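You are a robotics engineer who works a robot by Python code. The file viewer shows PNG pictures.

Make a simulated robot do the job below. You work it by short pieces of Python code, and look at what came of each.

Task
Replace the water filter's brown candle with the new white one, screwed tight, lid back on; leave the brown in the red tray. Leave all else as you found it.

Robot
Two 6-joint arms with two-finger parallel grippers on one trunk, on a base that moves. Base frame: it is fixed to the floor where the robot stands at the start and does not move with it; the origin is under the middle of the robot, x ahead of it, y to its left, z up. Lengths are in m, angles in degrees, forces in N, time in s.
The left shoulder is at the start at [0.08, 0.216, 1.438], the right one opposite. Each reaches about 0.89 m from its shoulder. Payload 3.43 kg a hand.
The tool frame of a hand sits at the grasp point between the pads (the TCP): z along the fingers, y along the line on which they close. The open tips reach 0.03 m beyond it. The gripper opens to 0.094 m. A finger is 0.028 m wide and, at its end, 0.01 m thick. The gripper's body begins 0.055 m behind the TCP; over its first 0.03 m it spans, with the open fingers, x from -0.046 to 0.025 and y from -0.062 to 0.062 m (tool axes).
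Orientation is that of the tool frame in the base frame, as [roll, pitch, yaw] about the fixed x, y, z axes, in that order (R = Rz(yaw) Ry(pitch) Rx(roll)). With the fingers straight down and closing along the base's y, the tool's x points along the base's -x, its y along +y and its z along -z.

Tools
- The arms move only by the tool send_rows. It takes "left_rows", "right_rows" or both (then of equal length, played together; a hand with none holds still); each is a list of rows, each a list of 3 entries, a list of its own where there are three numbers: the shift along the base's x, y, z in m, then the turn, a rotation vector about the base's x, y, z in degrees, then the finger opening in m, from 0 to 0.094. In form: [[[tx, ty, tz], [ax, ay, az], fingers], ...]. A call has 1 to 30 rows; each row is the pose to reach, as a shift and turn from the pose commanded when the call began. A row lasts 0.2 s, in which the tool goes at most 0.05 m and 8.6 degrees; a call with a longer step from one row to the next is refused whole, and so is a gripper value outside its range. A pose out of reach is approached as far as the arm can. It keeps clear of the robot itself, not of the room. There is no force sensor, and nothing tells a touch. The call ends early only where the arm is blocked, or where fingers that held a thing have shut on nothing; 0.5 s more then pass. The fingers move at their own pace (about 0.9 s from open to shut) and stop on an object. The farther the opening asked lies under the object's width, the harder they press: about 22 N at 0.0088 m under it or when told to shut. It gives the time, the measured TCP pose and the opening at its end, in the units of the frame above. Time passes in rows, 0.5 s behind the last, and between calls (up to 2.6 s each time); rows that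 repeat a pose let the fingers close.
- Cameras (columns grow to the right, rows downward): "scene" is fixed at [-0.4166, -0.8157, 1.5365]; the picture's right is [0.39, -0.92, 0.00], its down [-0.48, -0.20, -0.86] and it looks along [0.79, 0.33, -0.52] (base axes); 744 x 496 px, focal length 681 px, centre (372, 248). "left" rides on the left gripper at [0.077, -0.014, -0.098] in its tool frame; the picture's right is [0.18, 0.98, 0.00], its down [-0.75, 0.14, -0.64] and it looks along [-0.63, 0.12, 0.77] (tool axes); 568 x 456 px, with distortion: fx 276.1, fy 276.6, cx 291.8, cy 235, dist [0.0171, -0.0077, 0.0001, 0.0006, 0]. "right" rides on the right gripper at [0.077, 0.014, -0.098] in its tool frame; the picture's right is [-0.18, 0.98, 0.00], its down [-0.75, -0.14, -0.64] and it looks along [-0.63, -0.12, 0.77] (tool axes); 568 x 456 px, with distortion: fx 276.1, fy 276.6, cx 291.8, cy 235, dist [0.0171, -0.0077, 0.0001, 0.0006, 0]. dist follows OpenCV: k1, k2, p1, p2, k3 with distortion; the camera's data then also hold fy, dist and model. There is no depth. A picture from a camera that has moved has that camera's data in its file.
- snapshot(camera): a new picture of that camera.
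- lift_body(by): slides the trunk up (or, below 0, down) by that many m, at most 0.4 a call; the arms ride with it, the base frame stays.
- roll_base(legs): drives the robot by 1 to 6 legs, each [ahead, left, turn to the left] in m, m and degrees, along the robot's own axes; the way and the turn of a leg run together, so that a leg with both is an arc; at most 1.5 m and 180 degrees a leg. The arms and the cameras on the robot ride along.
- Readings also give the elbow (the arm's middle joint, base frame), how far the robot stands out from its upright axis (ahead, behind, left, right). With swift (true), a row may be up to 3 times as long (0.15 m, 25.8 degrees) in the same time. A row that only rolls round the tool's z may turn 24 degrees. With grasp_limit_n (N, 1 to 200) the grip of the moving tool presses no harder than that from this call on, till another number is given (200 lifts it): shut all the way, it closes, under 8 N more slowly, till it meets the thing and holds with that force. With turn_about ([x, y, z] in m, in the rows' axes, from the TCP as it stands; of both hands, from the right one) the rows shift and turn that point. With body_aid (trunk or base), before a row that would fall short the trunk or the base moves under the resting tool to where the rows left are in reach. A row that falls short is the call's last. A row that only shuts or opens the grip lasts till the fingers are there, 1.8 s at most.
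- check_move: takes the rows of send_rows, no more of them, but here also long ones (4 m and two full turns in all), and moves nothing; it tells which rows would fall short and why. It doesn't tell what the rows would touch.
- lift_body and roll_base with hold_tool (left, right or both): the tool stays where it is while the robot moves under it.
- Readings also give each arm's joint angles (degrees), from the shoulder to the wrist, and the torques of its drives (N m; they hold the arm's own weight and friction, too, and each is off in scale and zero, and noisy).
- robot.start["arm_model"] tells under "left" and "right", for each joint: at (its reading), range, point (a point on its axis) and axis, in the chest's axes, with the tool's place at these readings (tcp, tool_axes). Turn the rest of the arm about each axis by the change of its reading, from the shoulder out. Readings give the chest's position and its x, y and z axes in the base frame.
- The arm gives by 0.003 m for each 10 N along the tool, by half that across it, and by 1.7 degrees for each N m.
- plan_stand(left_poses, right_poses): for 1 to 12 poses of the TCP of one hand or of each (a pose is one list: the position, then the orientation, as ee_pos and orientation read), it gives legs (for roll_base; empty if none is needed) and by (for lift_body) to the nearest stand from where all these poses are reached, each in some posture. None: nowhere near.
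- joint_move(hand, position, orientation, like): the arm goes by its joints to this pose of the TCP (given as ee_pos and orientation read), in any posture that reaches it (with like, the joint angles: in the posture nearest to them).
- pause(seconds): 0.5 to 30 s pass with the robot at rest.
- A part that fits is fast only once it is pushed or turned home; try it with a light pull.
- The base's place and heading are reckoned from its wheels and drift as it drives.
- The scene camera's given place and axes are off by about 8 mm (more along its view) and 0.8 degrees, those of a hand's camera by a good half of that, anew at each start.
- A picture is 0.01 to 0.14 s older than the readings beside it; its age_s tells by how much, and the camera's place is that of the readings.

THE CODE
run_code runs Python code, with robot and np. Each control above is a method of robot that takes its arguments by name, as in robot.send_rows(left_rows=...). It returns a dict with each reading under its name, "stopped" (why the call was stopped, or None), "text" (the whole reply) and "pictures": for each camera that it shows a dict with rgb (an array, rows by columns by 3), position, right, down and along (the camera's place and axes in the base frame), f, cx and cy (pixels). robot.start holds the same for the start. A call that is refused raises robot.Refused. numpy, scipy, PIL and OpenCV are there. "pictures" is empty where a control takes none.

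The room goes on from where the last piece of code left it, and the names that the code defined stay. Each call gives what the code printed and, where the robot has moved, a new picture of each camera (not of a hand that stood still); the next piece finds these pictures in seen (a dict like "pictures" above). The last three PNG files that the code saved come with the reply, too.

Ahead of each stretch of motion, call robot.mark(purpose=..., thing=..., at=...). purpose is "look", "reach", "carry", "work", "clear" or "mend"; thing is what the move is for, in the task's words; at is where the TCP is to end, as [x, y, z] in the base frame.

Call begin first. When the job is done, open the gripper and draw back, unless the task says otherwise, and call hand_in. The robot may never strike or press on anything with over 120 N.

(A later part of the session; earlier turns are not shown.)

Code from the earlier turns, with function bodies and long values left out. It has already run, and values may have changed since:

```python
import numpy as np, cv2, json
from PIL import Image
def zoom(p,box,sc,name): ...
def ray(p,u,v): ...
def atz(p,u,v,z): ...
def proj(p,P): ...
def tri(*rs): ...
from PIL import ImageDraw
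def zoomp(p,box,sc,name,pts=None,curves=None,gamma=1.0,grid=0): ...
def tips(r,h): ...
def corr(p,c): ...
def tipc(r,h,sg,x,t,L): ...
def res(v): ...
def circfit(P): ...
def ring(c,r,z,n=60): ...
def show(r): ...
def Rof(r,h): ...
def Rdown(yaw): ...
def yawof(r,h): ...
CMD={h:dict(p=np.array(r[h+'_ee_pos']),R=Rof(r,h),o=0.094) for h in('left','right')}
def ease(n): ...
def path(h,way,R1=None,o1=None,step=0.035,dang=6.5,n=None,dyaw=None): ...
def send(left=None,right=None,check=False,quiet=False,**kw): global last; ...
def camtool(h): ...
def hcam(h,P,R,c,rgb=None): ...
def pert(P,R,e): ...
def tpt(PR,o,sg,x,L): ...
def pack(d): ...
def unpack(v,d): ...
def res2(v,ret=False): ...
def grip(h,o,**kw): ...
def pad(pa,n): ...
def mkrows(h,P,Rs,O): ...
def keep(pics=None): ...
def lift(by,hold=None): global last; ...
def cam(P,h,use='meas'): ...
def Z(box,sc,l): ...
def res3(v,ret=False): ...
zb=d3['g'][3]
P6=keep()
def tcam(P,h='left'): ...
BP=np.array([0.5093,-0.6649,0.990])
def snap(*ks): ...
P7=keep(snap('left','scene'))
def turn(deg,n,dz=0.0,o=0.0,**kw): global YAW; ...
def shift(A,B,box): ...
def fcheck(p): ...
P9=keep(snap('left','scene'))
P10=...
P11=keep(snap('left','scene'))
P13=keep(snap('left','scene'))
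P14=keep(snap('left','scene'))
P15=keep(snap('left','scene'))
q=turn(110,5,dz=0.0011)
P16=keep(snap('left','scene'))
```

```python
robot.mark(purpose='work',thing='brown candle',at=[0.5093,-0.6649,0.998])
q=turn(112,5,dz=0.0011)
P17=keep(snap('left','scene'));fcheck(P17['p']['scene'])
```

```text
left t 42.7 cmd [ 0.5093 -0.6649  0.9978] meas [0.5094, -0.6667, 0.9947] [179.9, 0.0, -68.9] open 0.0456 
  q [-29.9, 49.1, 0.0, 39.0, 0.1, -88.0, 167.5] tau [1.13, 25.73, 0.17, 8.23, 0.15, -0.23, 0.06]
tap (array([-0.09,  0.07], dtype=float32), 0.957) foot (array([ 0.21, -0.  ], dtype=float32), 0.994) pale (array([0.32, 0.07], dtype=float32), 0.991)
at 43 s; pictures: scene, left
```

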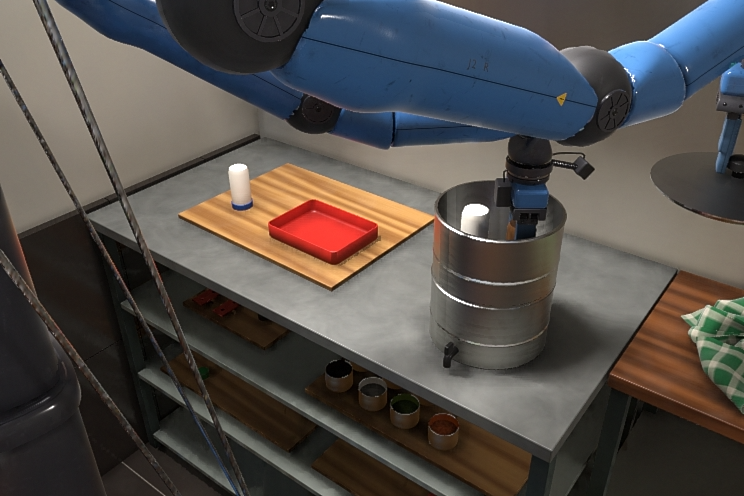

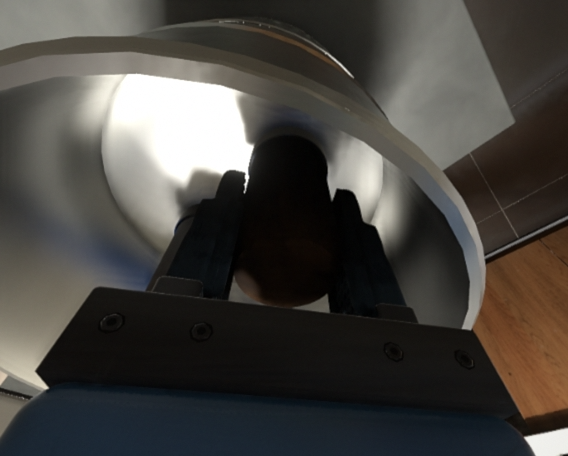

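```python
def strip(Ps,k,box,sc,name,gamma=0.6):
    ims=[]
    for P in Ps:
        a=(255*(P['p'][k]['rgb']/255.)**gamma).astype(np.uint8)
        im=Image.fromarray(a).crop(box);im=im.resize((int(im.width*sc),int(im.height*sc)),Image.BICUBIC)
        dd=ImageDraw.Draw(im)
        for y in range((box[1]//10+1)*10,box[3],10): dd.line([0,(y-box[1])*sc,10,(y-box[1])*sc],fill='yellow');dd.text((12,(y-box[1])*sc-5),str(y),fill='yellow')
        ims.append(np.array(im))
    Image.fromarray(np.hstack(ims)).save(name)
strip([P6,P13,P9,P16],'scene',(498,205,538,245),9,'a.png')
strip([P7,P10,P14,P17],'left',(225,110,350,320),3,'b.png',0.45)
strip([P9,P15,P16],'left',(225,110,350,320),4,'c.png',0.6)
print('hand',shift(P6['p']['scene'],P13['p']['scene'],(505,150,580,200)),shift(P10['p']['scene'],P17['p']['scene'],(505,150,555,182)),shift(P7['p']['scene'],P14['p']['scene'],(505,150,580,200)))
```

```text
hand (array([ 1.39, -1.18], dtype=float32), 0.987) (array([-0.41, -1.98], dtype=float32), 0.953) (array([-0.33, -1.22], dtype=float32), 0.991)
at 43 s; pictures: a.png, b.png, c.png
```

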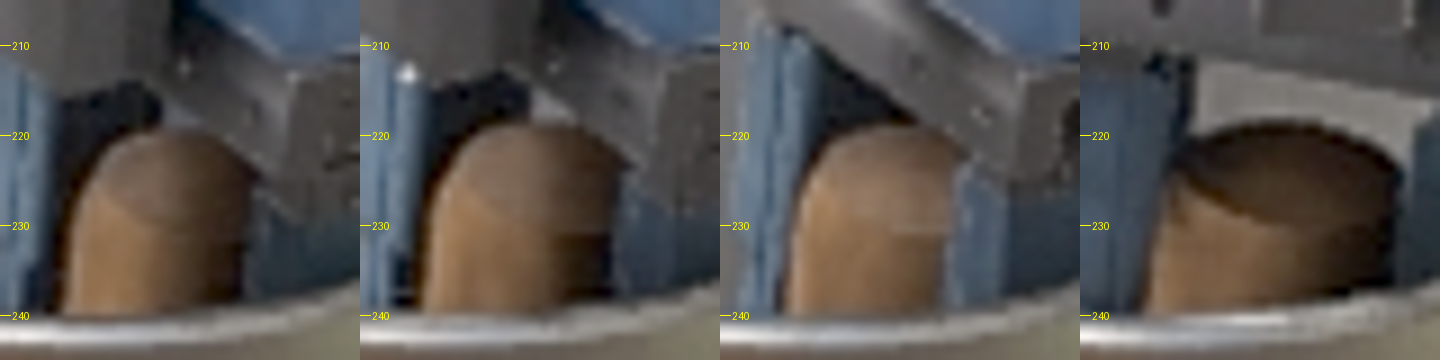

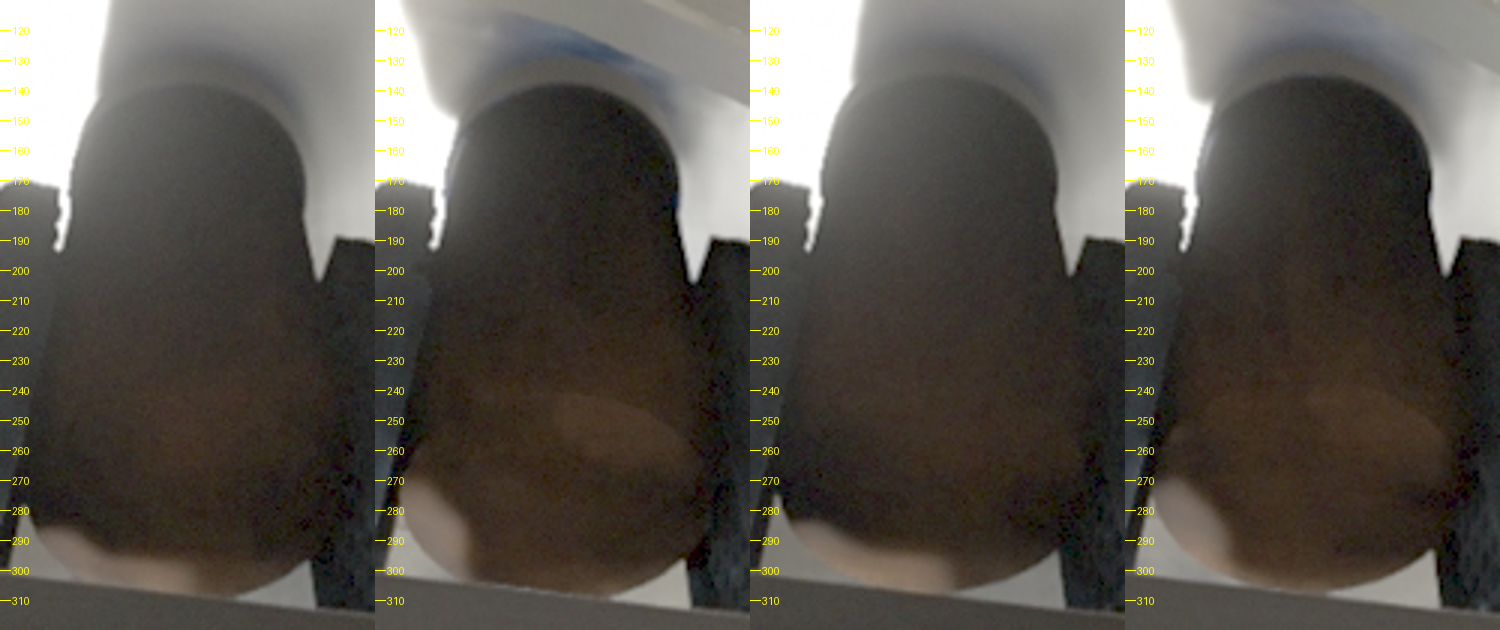

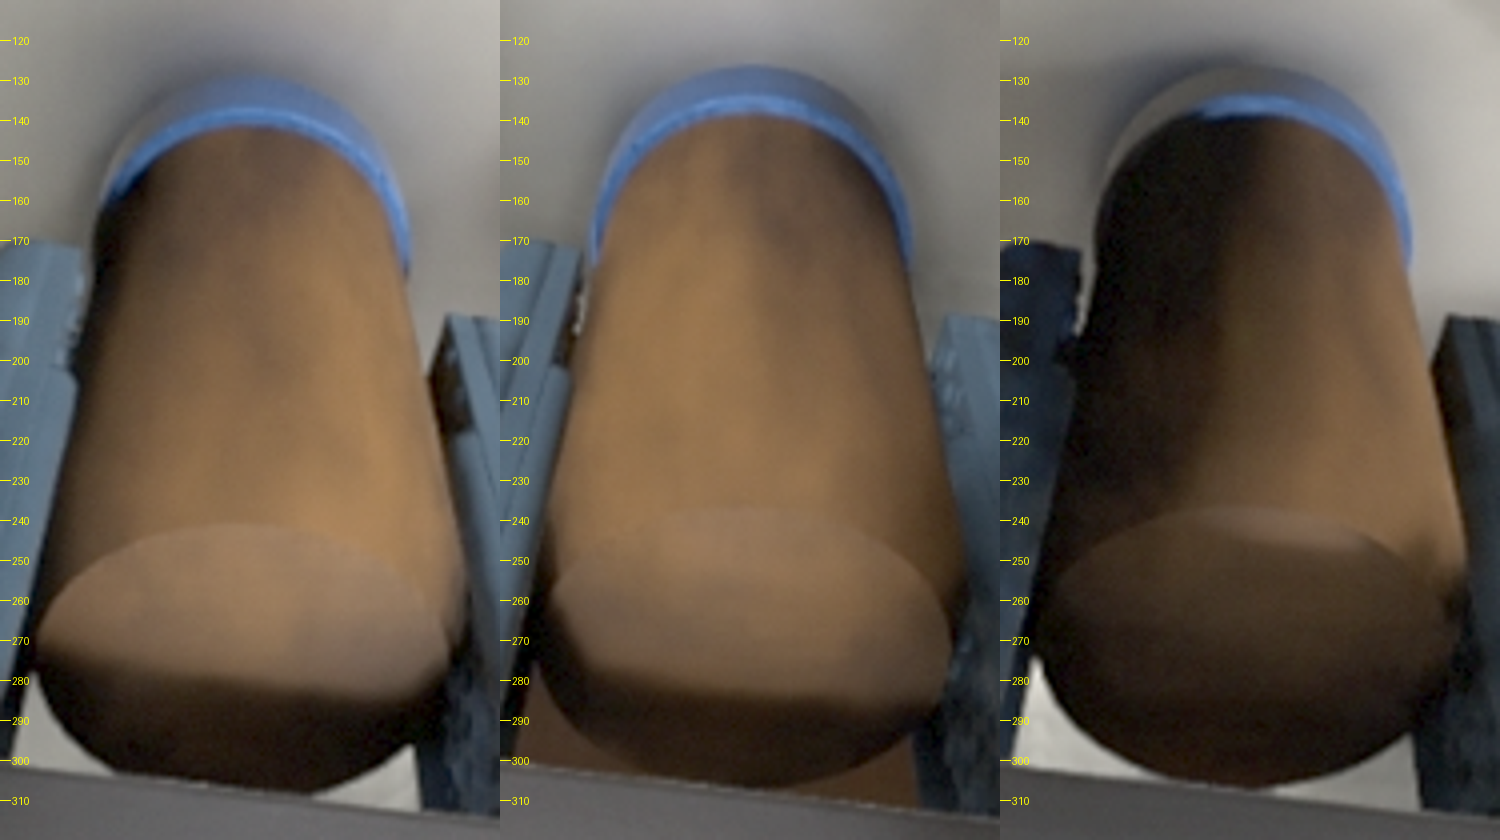

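```python
robot.mark(purpose='work',thing='brown candle',at=[0.5093,-0.6649,0.996])
q=turn(0,3,dz=-0.0045,o=0.060)
assert q['left_opening']>0.056
P18=keep(snap('left','scene'))
q=turn(-332,14,o=0.060)
P19=keep(snap('left','scene'));fcheck(P19['p']['scene'])
q=turn(0,3,o=0.0)
P20=keep(snap('left','scene'))
assert q['left_opening']<0.047
q=turn(110,5,dz=0.003)
P21=keep(snap('left','scene'));fcheck(P21['p']['scene'])
strip([P6,P13,P19,P20],'scene',(498,205,538,245),9,'a.png')
```

```text
left t 43.5 cmd [ 0.5093 -0.6649  0.9933] meas [0.5095, -0.6663, 0.9942] [179.9, 0.0, -68.9] open 0.0604 
  q [-29.9, 49.6, 0.0, 37.8, 0.1, -87.3, 167.4] tau [1.17, 20.05, 0.03, 6.4, 0.24, -0.21, 0.05]
left t 46.7 cmd [ 0.5093 -0.6649  0.9933] meas [0.5085, -0.6667, 0.9928] [-180.0, 0.2, -41.2] open 0.0604 
  q [-29.9, 49.4, 0.0, 38.0, 0.0, -87.5, -164.9] tau [1.06, 20.85, 0.07, 5.96, 0.09, -0.08, 0.07]
tap (array([-0.1 ,  0.08], dtype=float32), 0.956) foot (array([ 0.27, -0.  ], dtype=float32), 0.995) pale (array([0.49, 0.16], dtype=float32), 0.979)
left t 48.0 cmd [ 0.5093 -0.6649  0.9933] meas [0.5088, -0.667, 0.9942] [179.9, 0.1, -40.9] open 0.0453 
  q [-29.9, 49.7, 0.0, 37.5, 0.0, -87.3, -164.5] tau [1.38, 19.02, -0.01, 5.21, 0.02, -0.46, 0.08]
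left t 49.4 cmd [ 0.5093 -0.6649  0.9963] meas [0.5086, -0.6663, 0.9945] [179.9, 0.2, 68.9] open 0.0453 
  q [-29.9, 49.2, 0.0, 38.9, 0.1, -87.9, -54.8] tau [1.88, 22.64, 0.05, 7.74, 0.04, -0.6, 0.14]
tap (array([-0.11,  0.09], dtype=float32), 0.957) foot (array([ 0.18, -0.06], dtype=float32), 0.99) pale (array([-0.54,  0.04], dtype=float32), 0.997)
at 49 s; pictures: scene, left, a.png
```

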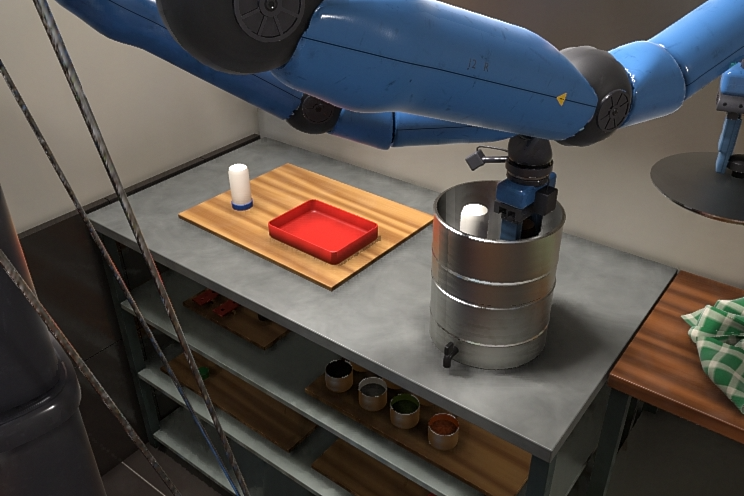

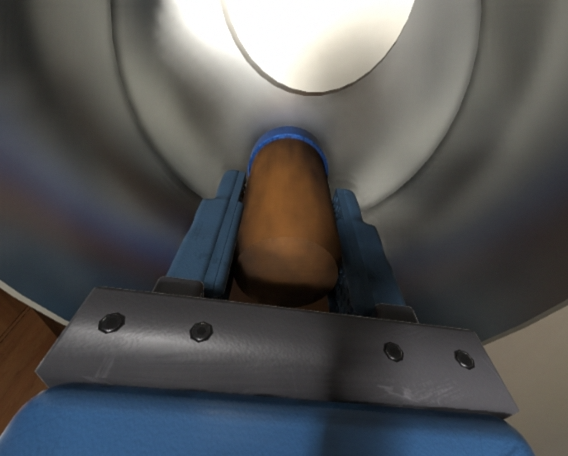

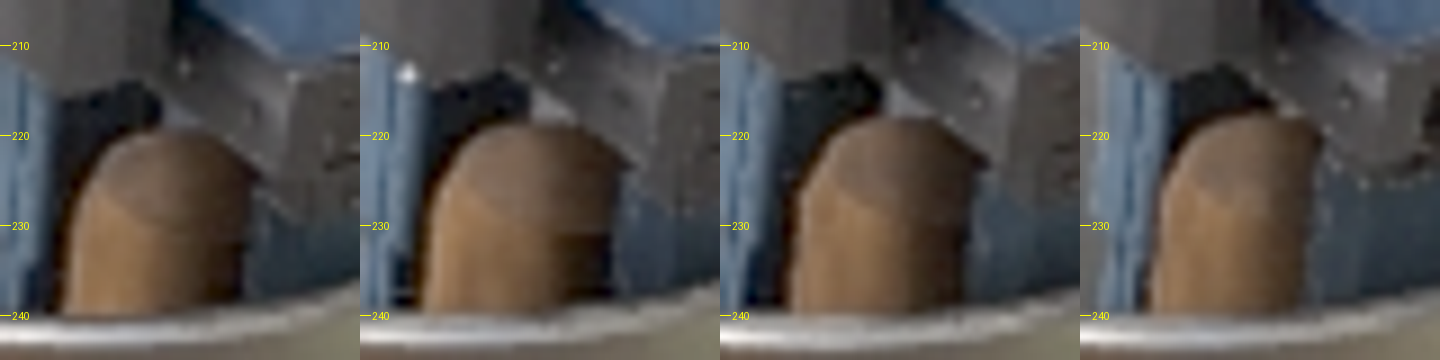

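```python
robot.mark(purpose='work',thing='brown candle',at=[0.5093,-0.6649,0.9975])
q=turn(110,5,dz=0.0006)
P22=keep(snap('left','scene'));fcheck(P22['p']['scene'])
if q['left_joint torques'][3]>7.1:
    q=turn(112,5,dz=0.0006)
    P23=keep(snap('left','scene'));fcheck(P23['p']['scene'])
```

```text
left t 50.9 cmd [ 0.5093 -0.6649  0.9969] meas [0.5088, -0.666, 0.995] [-180.0, 0.1, 179.1] open 0.0453 
  q [-30.0, 49.2, 0.0, 39.0, -0.1, -88.0, 55.6] tau [0.03, 23.43, 0.08, 8.12, 0.55, -0.35, 0.1]
tap (array([-0.14,  0.09], dtype=float32), 0.957) foot (array([0.04, 0.04], dtype=float32), 0.995) pale (array([-0.29,  0.16], dtype=float32), 0.991)
left t 52.2 cmd [ 0.5093 -0.6649  0.9975] meas [0.5078, -0.6671, 0.9963] [179.9, 0.2, -69.0] open 0.0453 
  q [-30.0, 49.6, 0.0, 38.2, -0.1, -88.0, 167.3] tau [0.56, 23.81, 0.02, 8.14, 0.24, -0.35, 0.06]
tap (array([-0.12,  0.07], dtype=float32), 0.956) foot (array([0.21, 0.01], dtype=float32), 0.993) pale (array([0.72, 0.25], dtype=float32), 0.993)
at 52 s; pictures: scene, left
```

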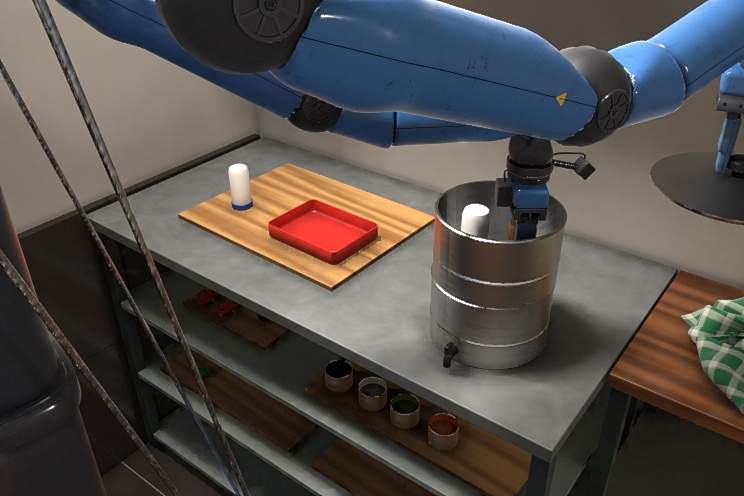

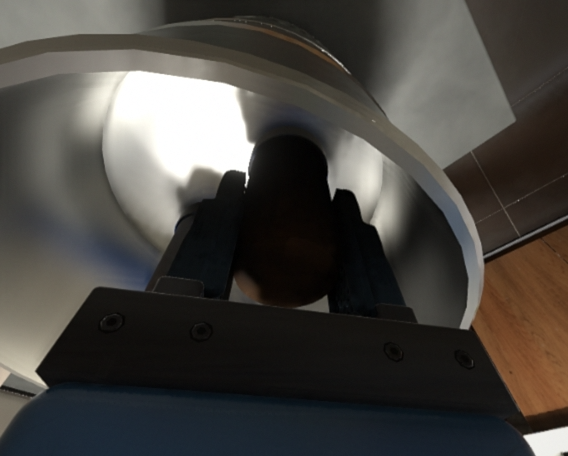

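```python
def edge_v(p,u0,u1,v0,v1,sign,ch=None):
    a=p['rgb'].astype(float);g=a.mean(2) if ch is None else ch(a)
    pr=g[v0:v1,u0:u1].mean(1);dv=np.diff(pr)*sign;i=int(np.clip(np.argmax(dv),1,len(dv)-2))
    w=np.clip(dv[i-1:i+2],0,None);return round(v0+i+1+(w[2]-w[0])/w.sum(),2)
for nm in ['P5','P6','P7','P10','P11','P12','P13','P14','P15','P16','P17','P18','P19','P20','P21','P22','P23']:
    P=globals()[nm];p=P['p']['scene']
    print(nm,'rimfront',shift(P6['p']['scene'],p,(485,239,540,250))[0],'rimleft',shift(P6['p']['scene'],p,(428,205,456,240))[0],'rimright',shift(P6['p']['scene'],p,(558,205,575,235))[0],'rib',shift(P6['p']['scene'],p,(435,262,560,290))[0],'seam',shift(P6['p']['scene'],p,(450,296,520,315))[0],'top',edge_v(p,516,521,212,226,1,lambda a:a[...,0]-a[...,2]),P['r']['left_joint torques'][3])
strip([P6,P19,P23],'scene',(420,170,580,330),3,'a.png')
```

```text
P5 rimfront [-0.39 -0.08] rimleft [0.01 0.03] rimright [-0.02 -0.03] rib [ 0.02 -0.  ] seam [0.12 0.04] top 219.13 5.97
P6 rimfront [-0. -0.] rimleft [0. 0.] rimright [-0. -0.] rib [0. 0.] seam [-0. -0.] top 219.89 6.45
P7 rimfront [-0.31 -0.09] rimleft [0.08 0.04] rimright [0.03 0.05] rib [0.05 0.09] seam [0.15 0.07] top 219.18 5.45
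P10 rimfront [-0.12  0.05] rimleft [0.03 0.03] rimright [0.04 0.04] rib [0.03 0.11] seam [0.11 0.06] top 213.29 5.77
P11 rimfront [-0.16  0.06] rimleft [0.01 0.05] rimright [-0.01  0.03] rib [-0.03  0.1 ] seam [0.17 0.07] top 217.71 7.29
P12 rimfront [-0.34 -0.06] rimleft [-0.11  0.04] rimright [-0.12  0.01] rib [-0.14  0.01] seam [0.16 0.07] top 220.83 6.44
P13 rimfront [-0.86 -0.15] rimleft [-0.13  0.01] rimright [-0.1   0.05] rib [-0.13  0.02] seam [0.18 0.08] top 219.0 6.02
P14 rimfront [-0.57 -0.04] rimleft [-0.07  0.05] rimright [0.02 0.1 ] rib [-0.03  0.12] seam [0.24 0.13] top 218.97 5.92
P15 rimfront [-0.96 -0.21] rimleft [-0.4   0.17] rimright [-0.65 -0.26] rib [-0.56 -0.06] seam [-0.06 -0.01] top 220.75 7.76
P16 rimfront [-2.97 -0.09] rimleft [-0.26  0.22] rimright [-0.27  0.16] rib [-0.28  0.25] seam [-1.28 -0.42] top 223.03 7.56
P17 rimfront [-0.09 -0.14] rimleft [0.16 0.09] rimright [ 0.15 -0.39] rib [-0.04 -0.04] seam [0.19 0.08] top 213.8 8.23
P18 rimfront [-0.54  0.25] rimleft [0.32 0.09] rimright [ 0.25 -0.  ] rib [0.16 0.27] seam [0.31 0.14] top 220.76 6.4
P19 rimfront [-0.52  0.16] rimleft [0.31 0.08] rimright [0.26 0.12] rib [0.19 0.27] seam [0.35 0.18] top 218.14 5.96
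P20 rimfront [-0.33  0.06] rimleft [0.26 0.08] rimright [0.22 0.09] rib [0.15 0.22] seam [0.26 0.11] top 217.38 5.21
P21 rimfront [-0.69 -0.09] rimleft [-0.42  0.24] rimright [-0.55 -0.18] rib [-0.55  0.03] seam [0.19 0.12] top 217.0 7.74
P22 rimfront [-3.07  0.16] rimleft [-0.46  0.33] rimright [-0.52  0.28] rib [-0.54  0.38] seam [-1.93 -0.55] top 221.06 8.12
P23 rimfront [-0.18  0.13] rimleft [0.44 0.02] rimright [0.57 0.29] rib [0.2  0.24] seam [0.25 0.15] top 215.0 8.14
at 52 s; pictures: a.png
```

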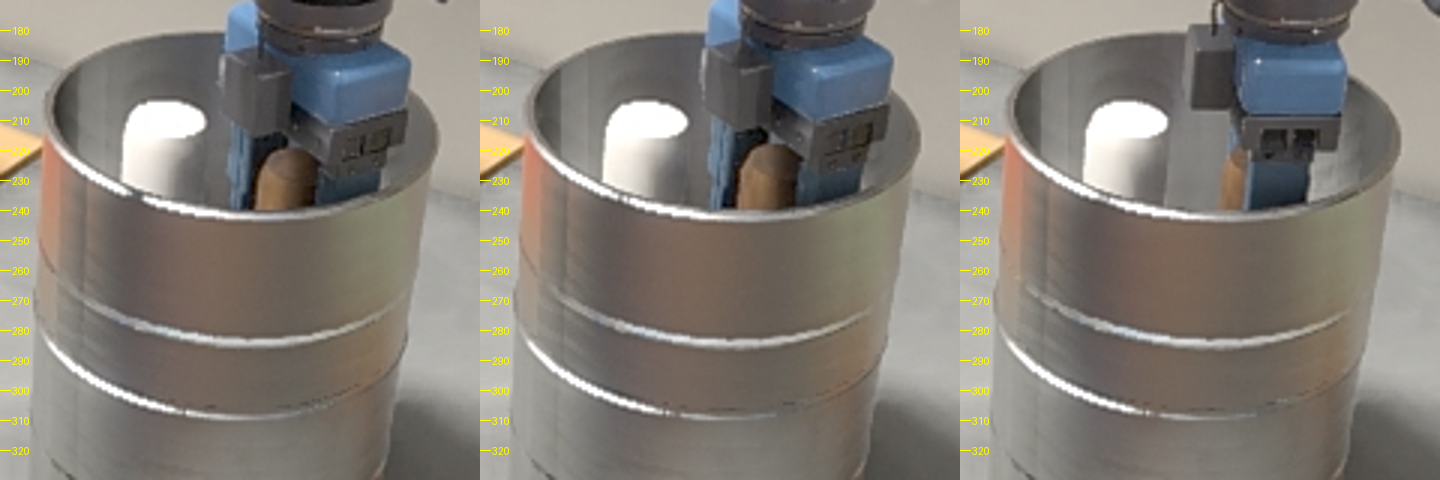

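```python
robot.mark(purpose='work',thing='brown candle',at=[0.5093,-0.6649,0.997])
q=turn(0,3,dz=-0.003,o=0.060)
assert q['left_opening']>0.056
P24=keep(snap('left','scene'))
q=turn(-332,14,o=0.060)
P25=keep(snap('left','scene'));fcheck(P25['p']['scene'])
q=turn(0,3,o=0.0)
P26=keep(snap('left','scene'))
assert q['left_opening']<0.047
q=turn(166,7,dz=0.003)
P27=keep(snap('left','scene'));fcheck(P27['p']['scene'])
strip([P6,P13,P19,P25],'scene',(498,205,538,245),9,'a.png')
```

```text
left t 53.3 cmd [ 0.5093 -0.6649  0.9945] meas [0.5095, -0.6676, 0.9943] [179.9, 0.2, -69.0] open 0.06 
  q [-30.0, 50.0, 0.0, 37.2, 0.0, -87.4, 167.3] tau [0.69, 19.92, -0.03, 6.25, 0.12, -0.17, 0.09]
left t 56.5 cmd [ 0.5093 -0.6649  0.9945] meas [0.5076, -0.6661, 0.9943] [-179.9, 0.1, -41.2] open 0.06 
  q [-30.0, 49.7, 0.0, 37.7, -0.1, -87.5, -164.8] tau [1.16, 20.58, 0.08, 6.06, 0.19, -0.11, 0.11]
tap (array([-0.13,  0.1 ], dtype=float32), 0.957) foot (array([ 0.24, -0.03], dtype=float32), 0.995) pale (array([0.7 , 0.23], dtype=float32), 0.992)
left t 57.6 cmd [ 0.5093 -0.6649  0.9945] meas [0.5079, -0.666, 0.9948] [-180.0, -0.1, -40.9] open 0.0457 
  q [-30.0, 49.2, 0.0, 38.8, -0.1, -87.9, -164.5] tau [1.59, 21.14, 0.09, 6.02, -0.01, -0.27, 0.07]
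left t 59.5 cmd [ 0.5093 -0.6649  0.9975] meas [0.5075, -0.6664, 0.996] [-179.9, 0.1, 125.5] open 0.0454 
  q [-29.9, 49.1, 0.0, 39.2, 0.0, -88.2, 1.8] tau [1.0, 22.06, 0.11, 7.32, 0.17, -1.0, 0.11]
tap (array([-0.31,  0.08], dtype=float32), 0.938) foot (array([ 0.13, -0.  ], dtype=float32), 0.993) pale (array([-0.53, -0.01], dtype=float32), 0.998)
at 59 s; pictures: scene, left, a.png
```

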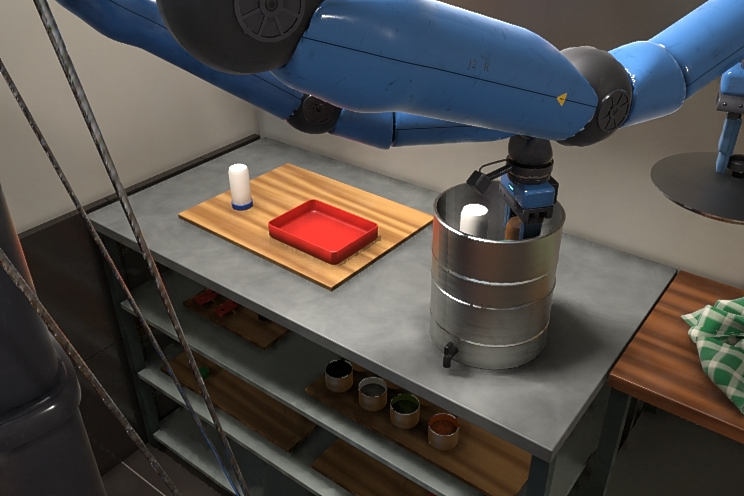

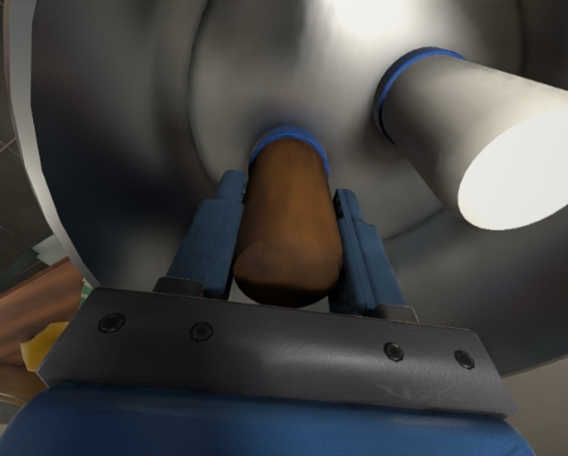

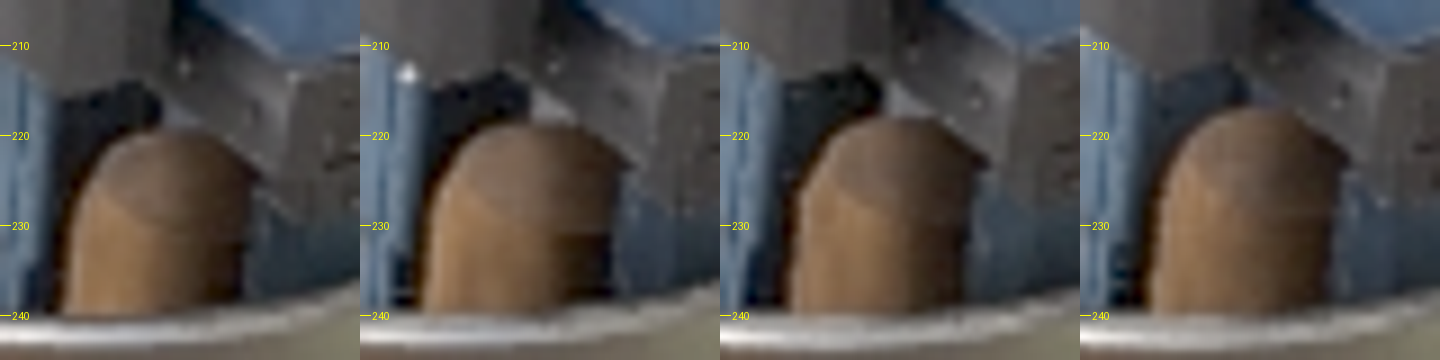

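```python
robot.mark(purpose='work',thing='brown candle',at=[0.5093,-0.6649,0.9987])
q=turn(166,7,dz=0.0012)
P28=keep(snap('left','scene'));fcheck(P28['p']['scene'])
```

```text
left t 61.3 cmd [ 0.5093 -0.6649  0.9987] meas [0.5081, -0.6655, 0.997] [179.9, 0.3, -68.7] open 0.0454 
  q [-29.9, 49.5, 0.0, 38.6, 0.0, -88.2, 167.7] tau [1.36, 25.69, 0.11, 8.29, 0.12, 0.17, 0.1]
tap (array([-0.24,  0.12], dtype=float32), 0.94) foot (array([0.28, 0.03], dtype=float32), 0.993) pale (array([0.74, 0.1 ], dtype=float32), 0.997)
at 61 s; pictures: scene, left
```

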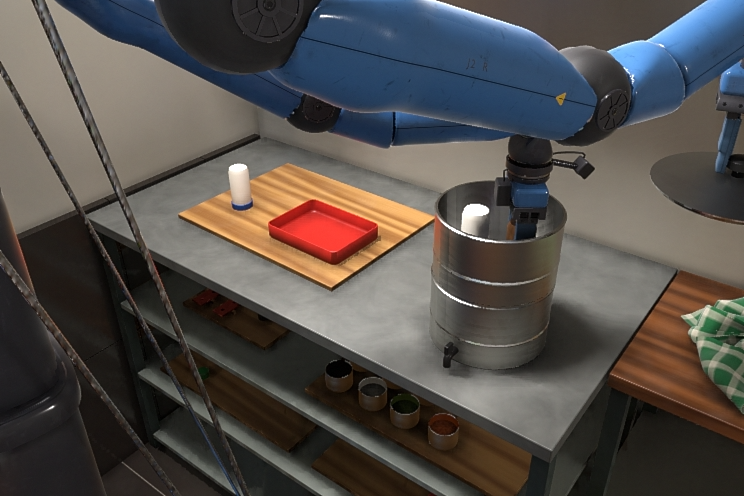

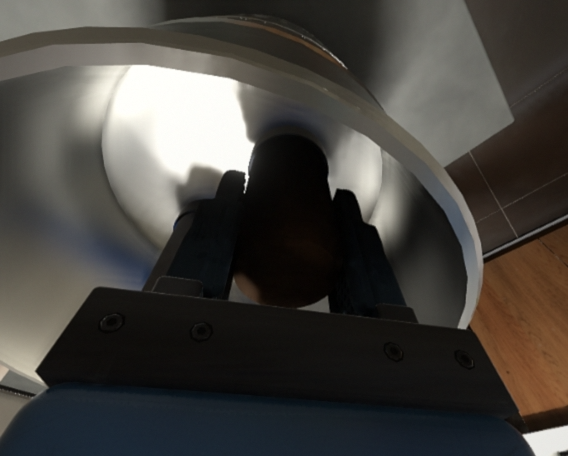

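```python
LOG=[]
def note(tag):
    P=keep(snap('left','scene'));P['tag']=tag;LOG.append(P);return P
TOT=1326
def stroke(relax=0.0028):
    global TOT
    q=turn(0,3,dz=-relax,o=0.060);assert q['left_opening']>0.056
    q=turn(-332,14,o=0.060);note('open')
    q=turn(0,3,o=0.0);assert q['left_opening']<0.047
    for dz in(0.0032,0.001):
        q=turn(166,7,dz=dz);TOT+=166;P=note('turn%d'%TOT);fcheck(P['p']['scene']);print('total',TOT)
        if q['left_joint torques'][3]<7.1 or q['stopped']: return True
    return False
robot.mark(purpose='work',thing='brown candle',at=[0.5093,-0.6649,1.0])
print(stroke())
strip([P6,P19,P25,[P for P in LOG if P['tag']=='open'][-1]],'scene',(498,205,538,245),9,'a.png')
```

```text
left t 62.3 cmd [ 0.5093 -0.6649  0.9959] meas [0.5082, -0.6656, 0.997] [179.9, 0.0, -69.0] open 0.0596 
  q [-29.9, 49.5, 0.0, 38.6, 0.0, -88.1, 167.3] tau [0.82, 20.72, 0.13, 6.03, 0.16, -0.06, 0.07]
left t 65.5 cmd [ 0.5093 -0.6649  0.9959] meas [0.5081, -0.6652, 0.9968] [-180.0, 0.3, -41.1] open 0.0596 
  q [-29.9, 49.6, 0.0, 38.3, 0.1, -88.2, -164.8] tau [1.13, 20.35, 0.06, 6.51, 0.12, -0.24, 0.12]
left t 66.6 cmd [ 0.5093 -0.6649  0.9959] meas [0.5084, -0.6655, 0.9967] [179.8, 0.0, -41.2] open 0.0455 
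  q [-29.9, 49.2, 0.0, 39.0, 0.2, -88.1, -165.0] tau [1.57, 20.31, 0.03, 6.56, -0.07, -0.36, 0.09]
left t 68.5 cmd [ 0.5093 -0.6649  0.9991] meas [0.5081, -0.6677, 0.9971] [180.0, 0.1, 125.3] open 0.0455 
  q [-30.0, 49.1, 0.0, 39.7, 0.0, -88.7, 1.6] tau [-0.06, 21.23, 0.15, 6.48, 0.54, -0.5, 0.11]
tap (array([-0.23,  0.15], dtype=float32), 0.94) foot (array([ 0.19, -0.04], dtype=float32), 0.992) pale (array([-0.41, -0.2 ], dtype=float32), 0.992)
total 1492
True
at 68 s; pictures: scene, left, a.png
```

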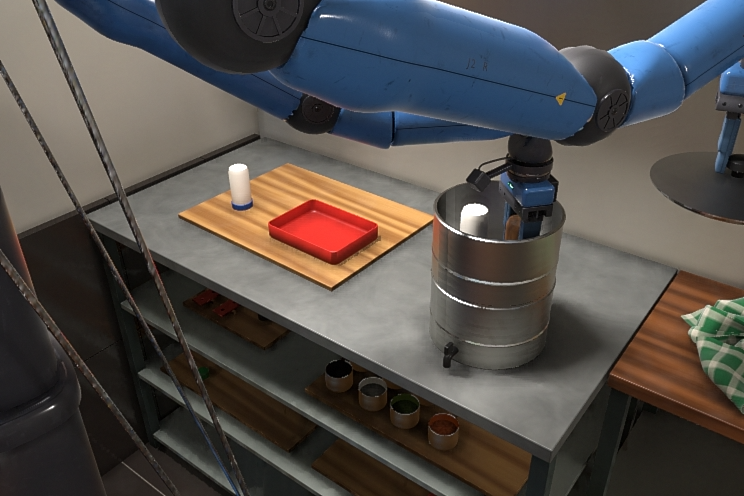

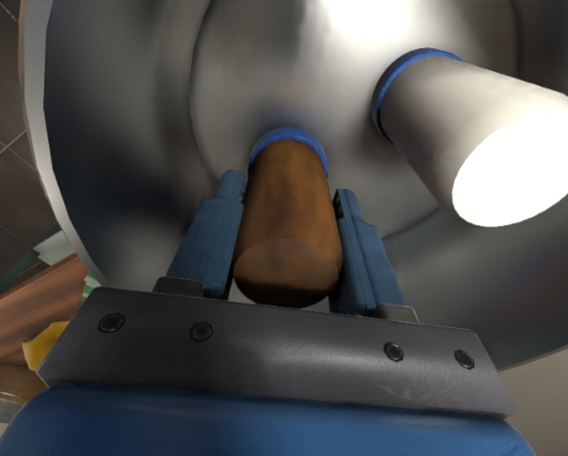

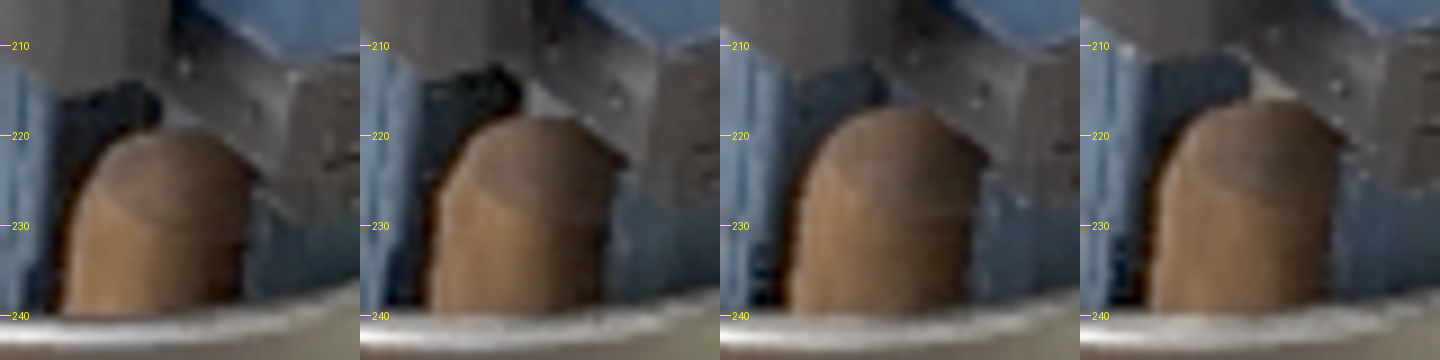

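```python
robot.mark(purpose='work',thing='brown candle',at=[0.5093,-0.6649,1.003])
q=turn(160,7,dz=0.004);P=note('free?');fcheck(P['p']['scene'])
```

```text
left t 70.5 cmd [ 0.5093 -0.6649  1.0031] meas [0.5069, -0.6668, 1.0018] [179.8, -0.2, -75.1] open 0.0455 
  q [-29.9, 48.9, 0.0, 40.7, 0.2, -89.5, 161.2] tau [1.15, 21.5, 0.01, 6.42, 0.17, -0.1, 0.04]
tap (array([-0.25,  0.15], dtype=float32), 0.939) foot (array([0.31, 0.01], dtype=float32), 0.994) pale (array([-0.28,  0.08], dtype=float32), 0.993)
at 70 s; pictures: scene, left
```

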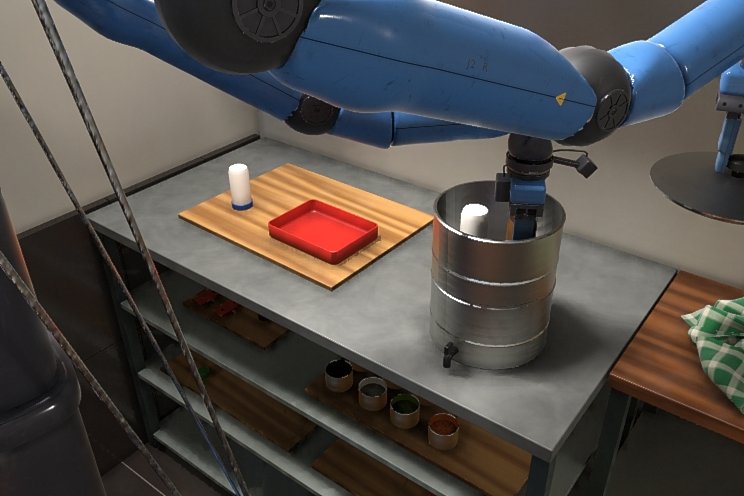

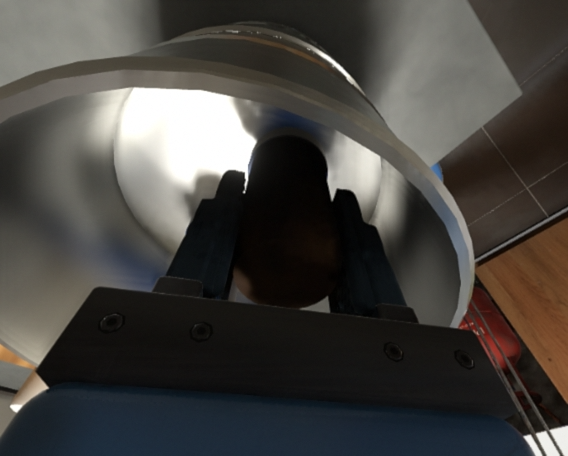

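```python
robot.mark(purpose='carry',thing='brown candle',at=[0.5093,-0.6649,1.14])
pa=path('left',[[0.5093,-0.6649,1.14]],n=8)
pa=(np.array([[0.5093,-0.6649,z] for z in(1.008,1.017,1.032,1.055,1.083,1.11,1.13,1.14)]),pa[1],pa[2])
q=send(left=pa);P30=note('out');fcheck(P30['p']['scene'])
S=cam(P30,'scene')
tr=[atz(S,*u,zb+0.030) for u in Z((170,150),6,[(580,437),(858,290),(1256,450),(985,620)])];print(np.array(tr),np.mean(tr,0))
TC=np.mean(tr,0)
zoomp(S,(255,185,395,275),8,'a.png',pts=np.vstack([tr,np.array(tr)-[0,0,.03],TC-[0,0,.028]]))
```

```text
left t 72.4 cmd [ 0.5093 -0.6649  1.14  ] meas [0.5087, -0.6655, 1.1412] [180.0, -0.1, -75.2] open 0.0455 
  q [-29.9, 51.5, 0.0, 60.7, 0.2, -112.0, 161.2] tau [1.05, 22.19, 0.0, 6.3, 0.22, -0.08, 0.05]
tap (array([-0.2 ,  0.11], dtype=float32), 0.946) foot (array([ 0.18, -0.04], dtype=float32), 0.993) pale (array([-0.26, -0.04], dtype=float32), 0.992)
[[ 0.6566 -0.0953  0.8189]
 [ 0.7966 -0.1363  0.8189]
 [ 0.7401 -0.326   0.8189]
 [ 0.6    -0.2855  0.8189]] [ 0.6983 -0.2108  0.8189]
at 72 s; pictures: scene, left, a.png
```

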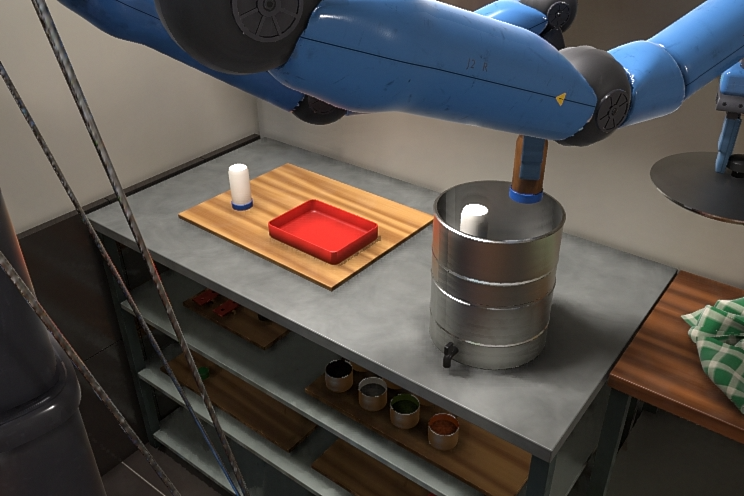

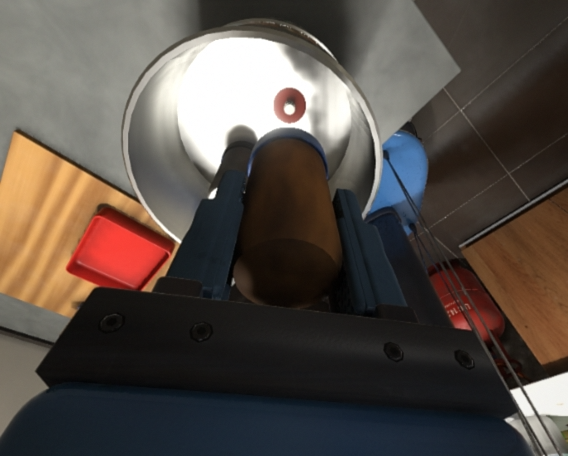

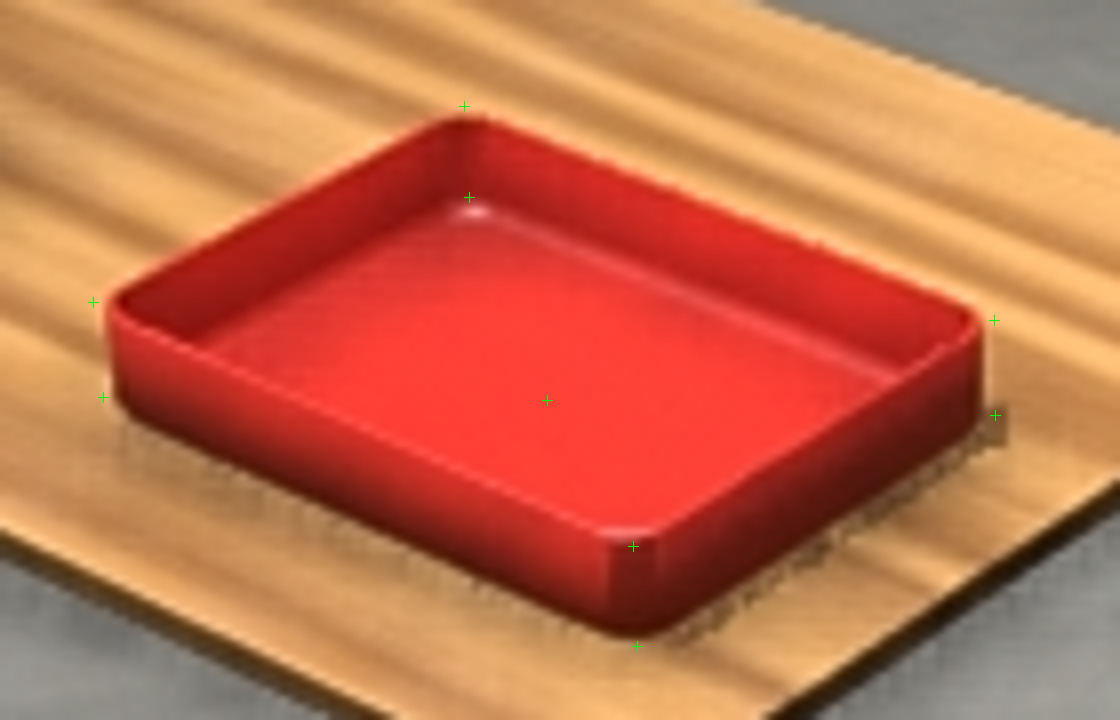

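```python
C30=cam(P30,'left')
zoomp(C30,(255,70,325,140),14,'b.png',curves=[ring([.5085,-.6663],.018,.917,30),ring([.5085,-.6663],.005,.927,16)],grid=10)
robot.mark(purpose='carry',thing='brown candle',at=[0.698,-0.211,0.868])
pa=path('left',[[0.585,-0.603,1.14],[0.65,-0.522,1.128],[0.695,-0.36,1.04],[0.698,-0.235,0.945],[0.698,-0.211,0.882]],step=0.037)
c=send(left=pa,check=True)
if c['text'].strip()=='every row is in reach':
    q=send(left=pa);P31=note('overtray')
```

```text
every row is in reach
left t 76.3 cmd [ 0.698 -0.211  0.882] meas [0.6972, -0.2115, 0.8813] [180.0, -0.2, -75.2] open 0.0455 
  q [20.2, 32.2, 0.0, 49.4, 0.2, -81.5, 111.0] tau [1.18, 17.9, 0.13, 6.25, 0.13, -0.22, 0.04]
at 76 s; pictures: scene, left, b.png
```

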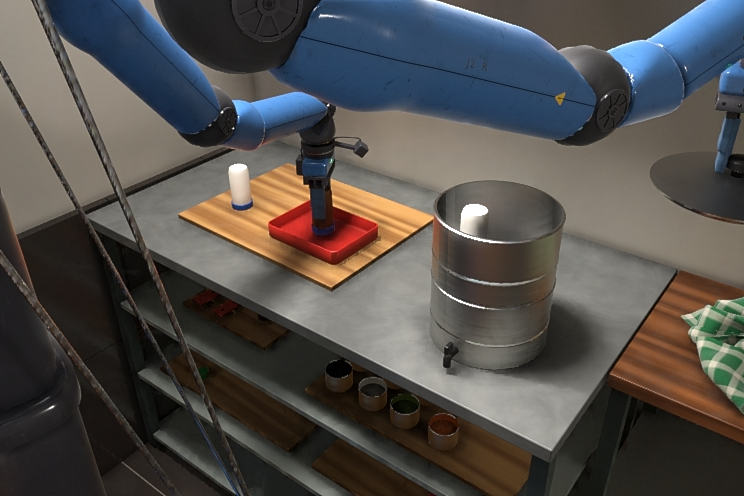

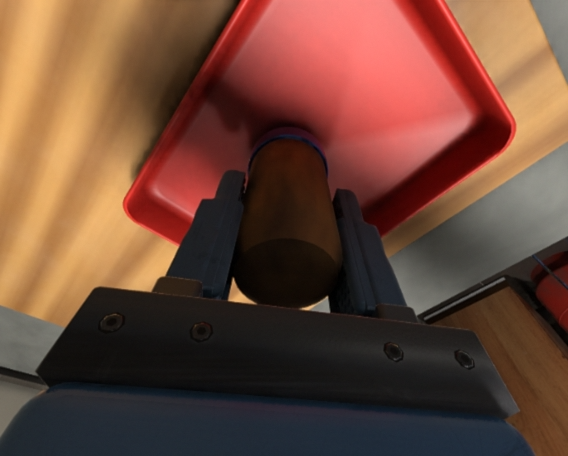

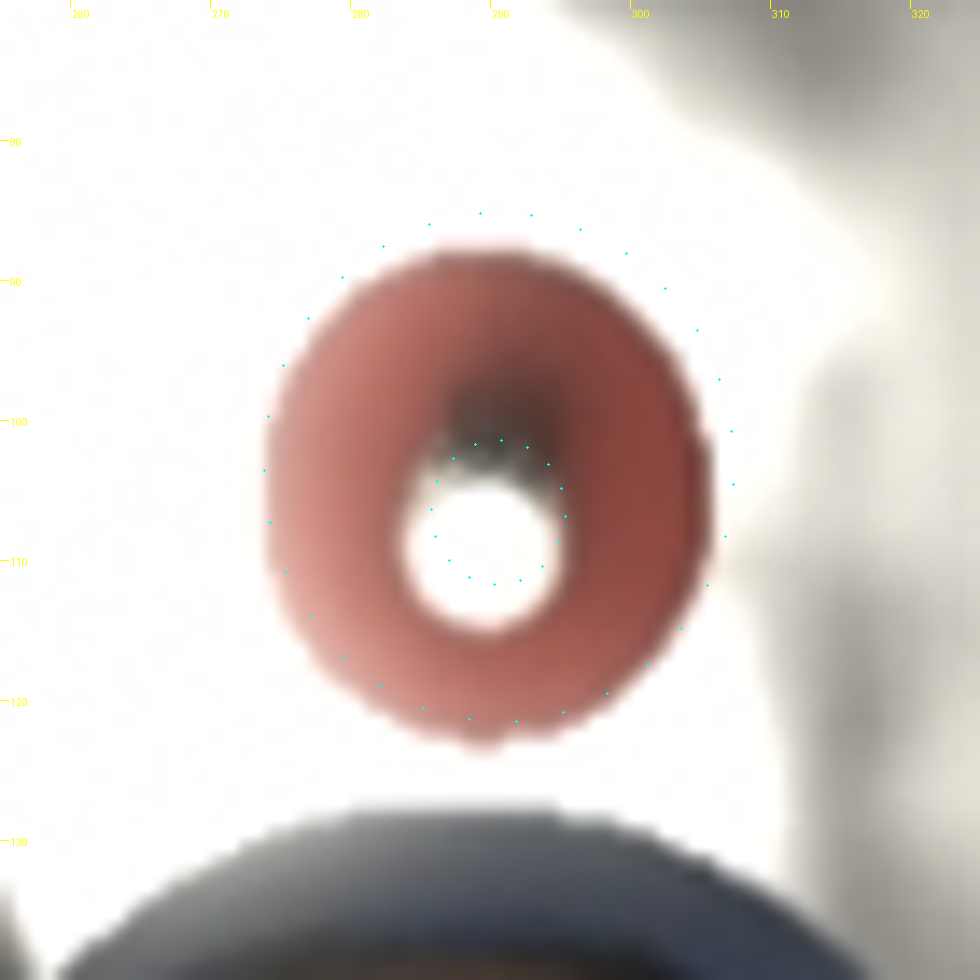

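```python
def vert(h,zs,o=None,**kw):
    c=CMD[h];return send(**{h:([np.r_[c['p'][:2],z] for z in zs],[c['R']]*len(zs),[c['o'] if o is None else o]*len(zs))},**kw)
robot.mark(purpose='carry',thing='brown candle',at=[0.698,-0.211,0.867])
q=vert('left',[0.875,0.870,0.867])
for i in range(3):
    if q['left_joint torques'][3]<5.7: break
    q=vert('left',[CMD['left']['p'][2]-0.0025])
P32=note('intray')
```

```text
left t 77.3 cmd [ 0.698 -0.211  0.867] meas [0.6968, -0.2113, 0.8701] [179.9, 0.0, -75.1] open 0.0455 
  q [20.2, 33.6, 0.0, 44.5, 0.1, -78.2, 111.1] tau [0.66, 15.99, 0.13, 5.04, 0.4, -0.09, 0.02]
at 77 s; pictures: scene, left
```

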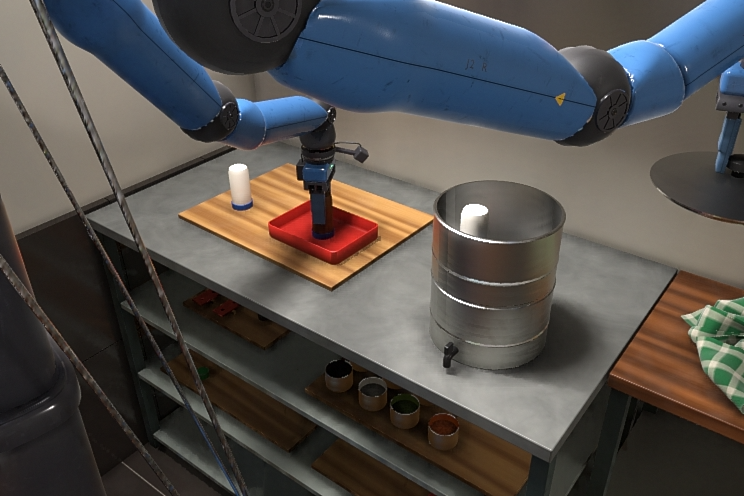

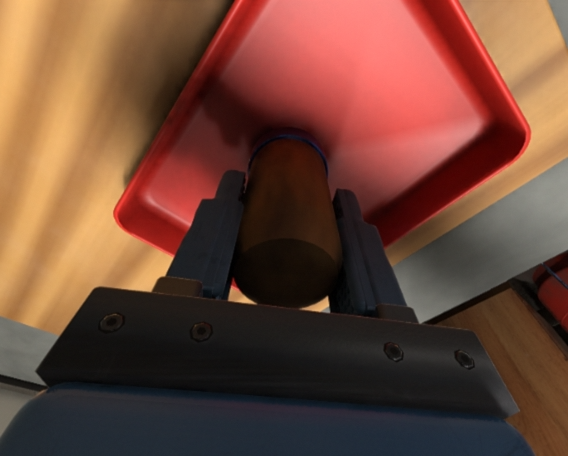

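```python
robot.mark(purpose='clear',thing='brown candle',at=[0.698,-0.211,0.94])
q=vert('left',[0.8675,0.8685,0.8685,0.8685],o=0.075)
assert q['left_opening']>0.07
P33=note('released')
robot.mark(purpose='reach',thing='new white candle',at=[0.7515,0.031,0.866])
pa=path('left',[[0.698,-0.211,0.90],[0.698,-0.211,0.935],[0.712,-0.15,1.0],[0.7515,0.031,1.05]],step=0.035)
c=send(left=pa,check=True)
if c['text'].strip()=='every row is in reach':
    q=send(left=pa);P34=note('overwhite')
    q=lift(-0.11);P35=note('overwhite2')
```

```text
left t 78.6 cmd [ 0.698  -0.211   0.8685] meas [0.6969, -0.2118, 0.8667] [179.9, 0.0, -75.1] open 0.0747 
  q [20.1, 33.4, 0.0, 44.8, 0.1, -78.2, 111.1] tau [0.87, 16.65, -0.01, 5.78, 0.18, -0.19, 0.11]
every row is in reach
left t 81.2 cmd [0.7515 0.031  1.05  ] meas [0.7514, 0.0299, 1.0513] [179.8, 0.0, -75.2] open 0.0747 
  q [43.9, 47.9, 0.0, 51.2, 0.0, -99.3, 87.4] tau [0.4, 19.92, 0.11, 6.51, 0.08, -0.19, 0.14]
left cmd [0.7515 0.031  0.94  ] meas [0.7504, 0.0312, 0.9418] [179.9, 0.0, -75.1] 0.0747
right cmd [ 0.485 -0.937  1.085] meas [0.4856, -0.9375, 1.0882] [-179.9, -0.3, 179.7] 0.0331
None 83.1 [-0.0009, -0.3117, 1.3474]
at 83 s; pictures: scene, right, left
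```

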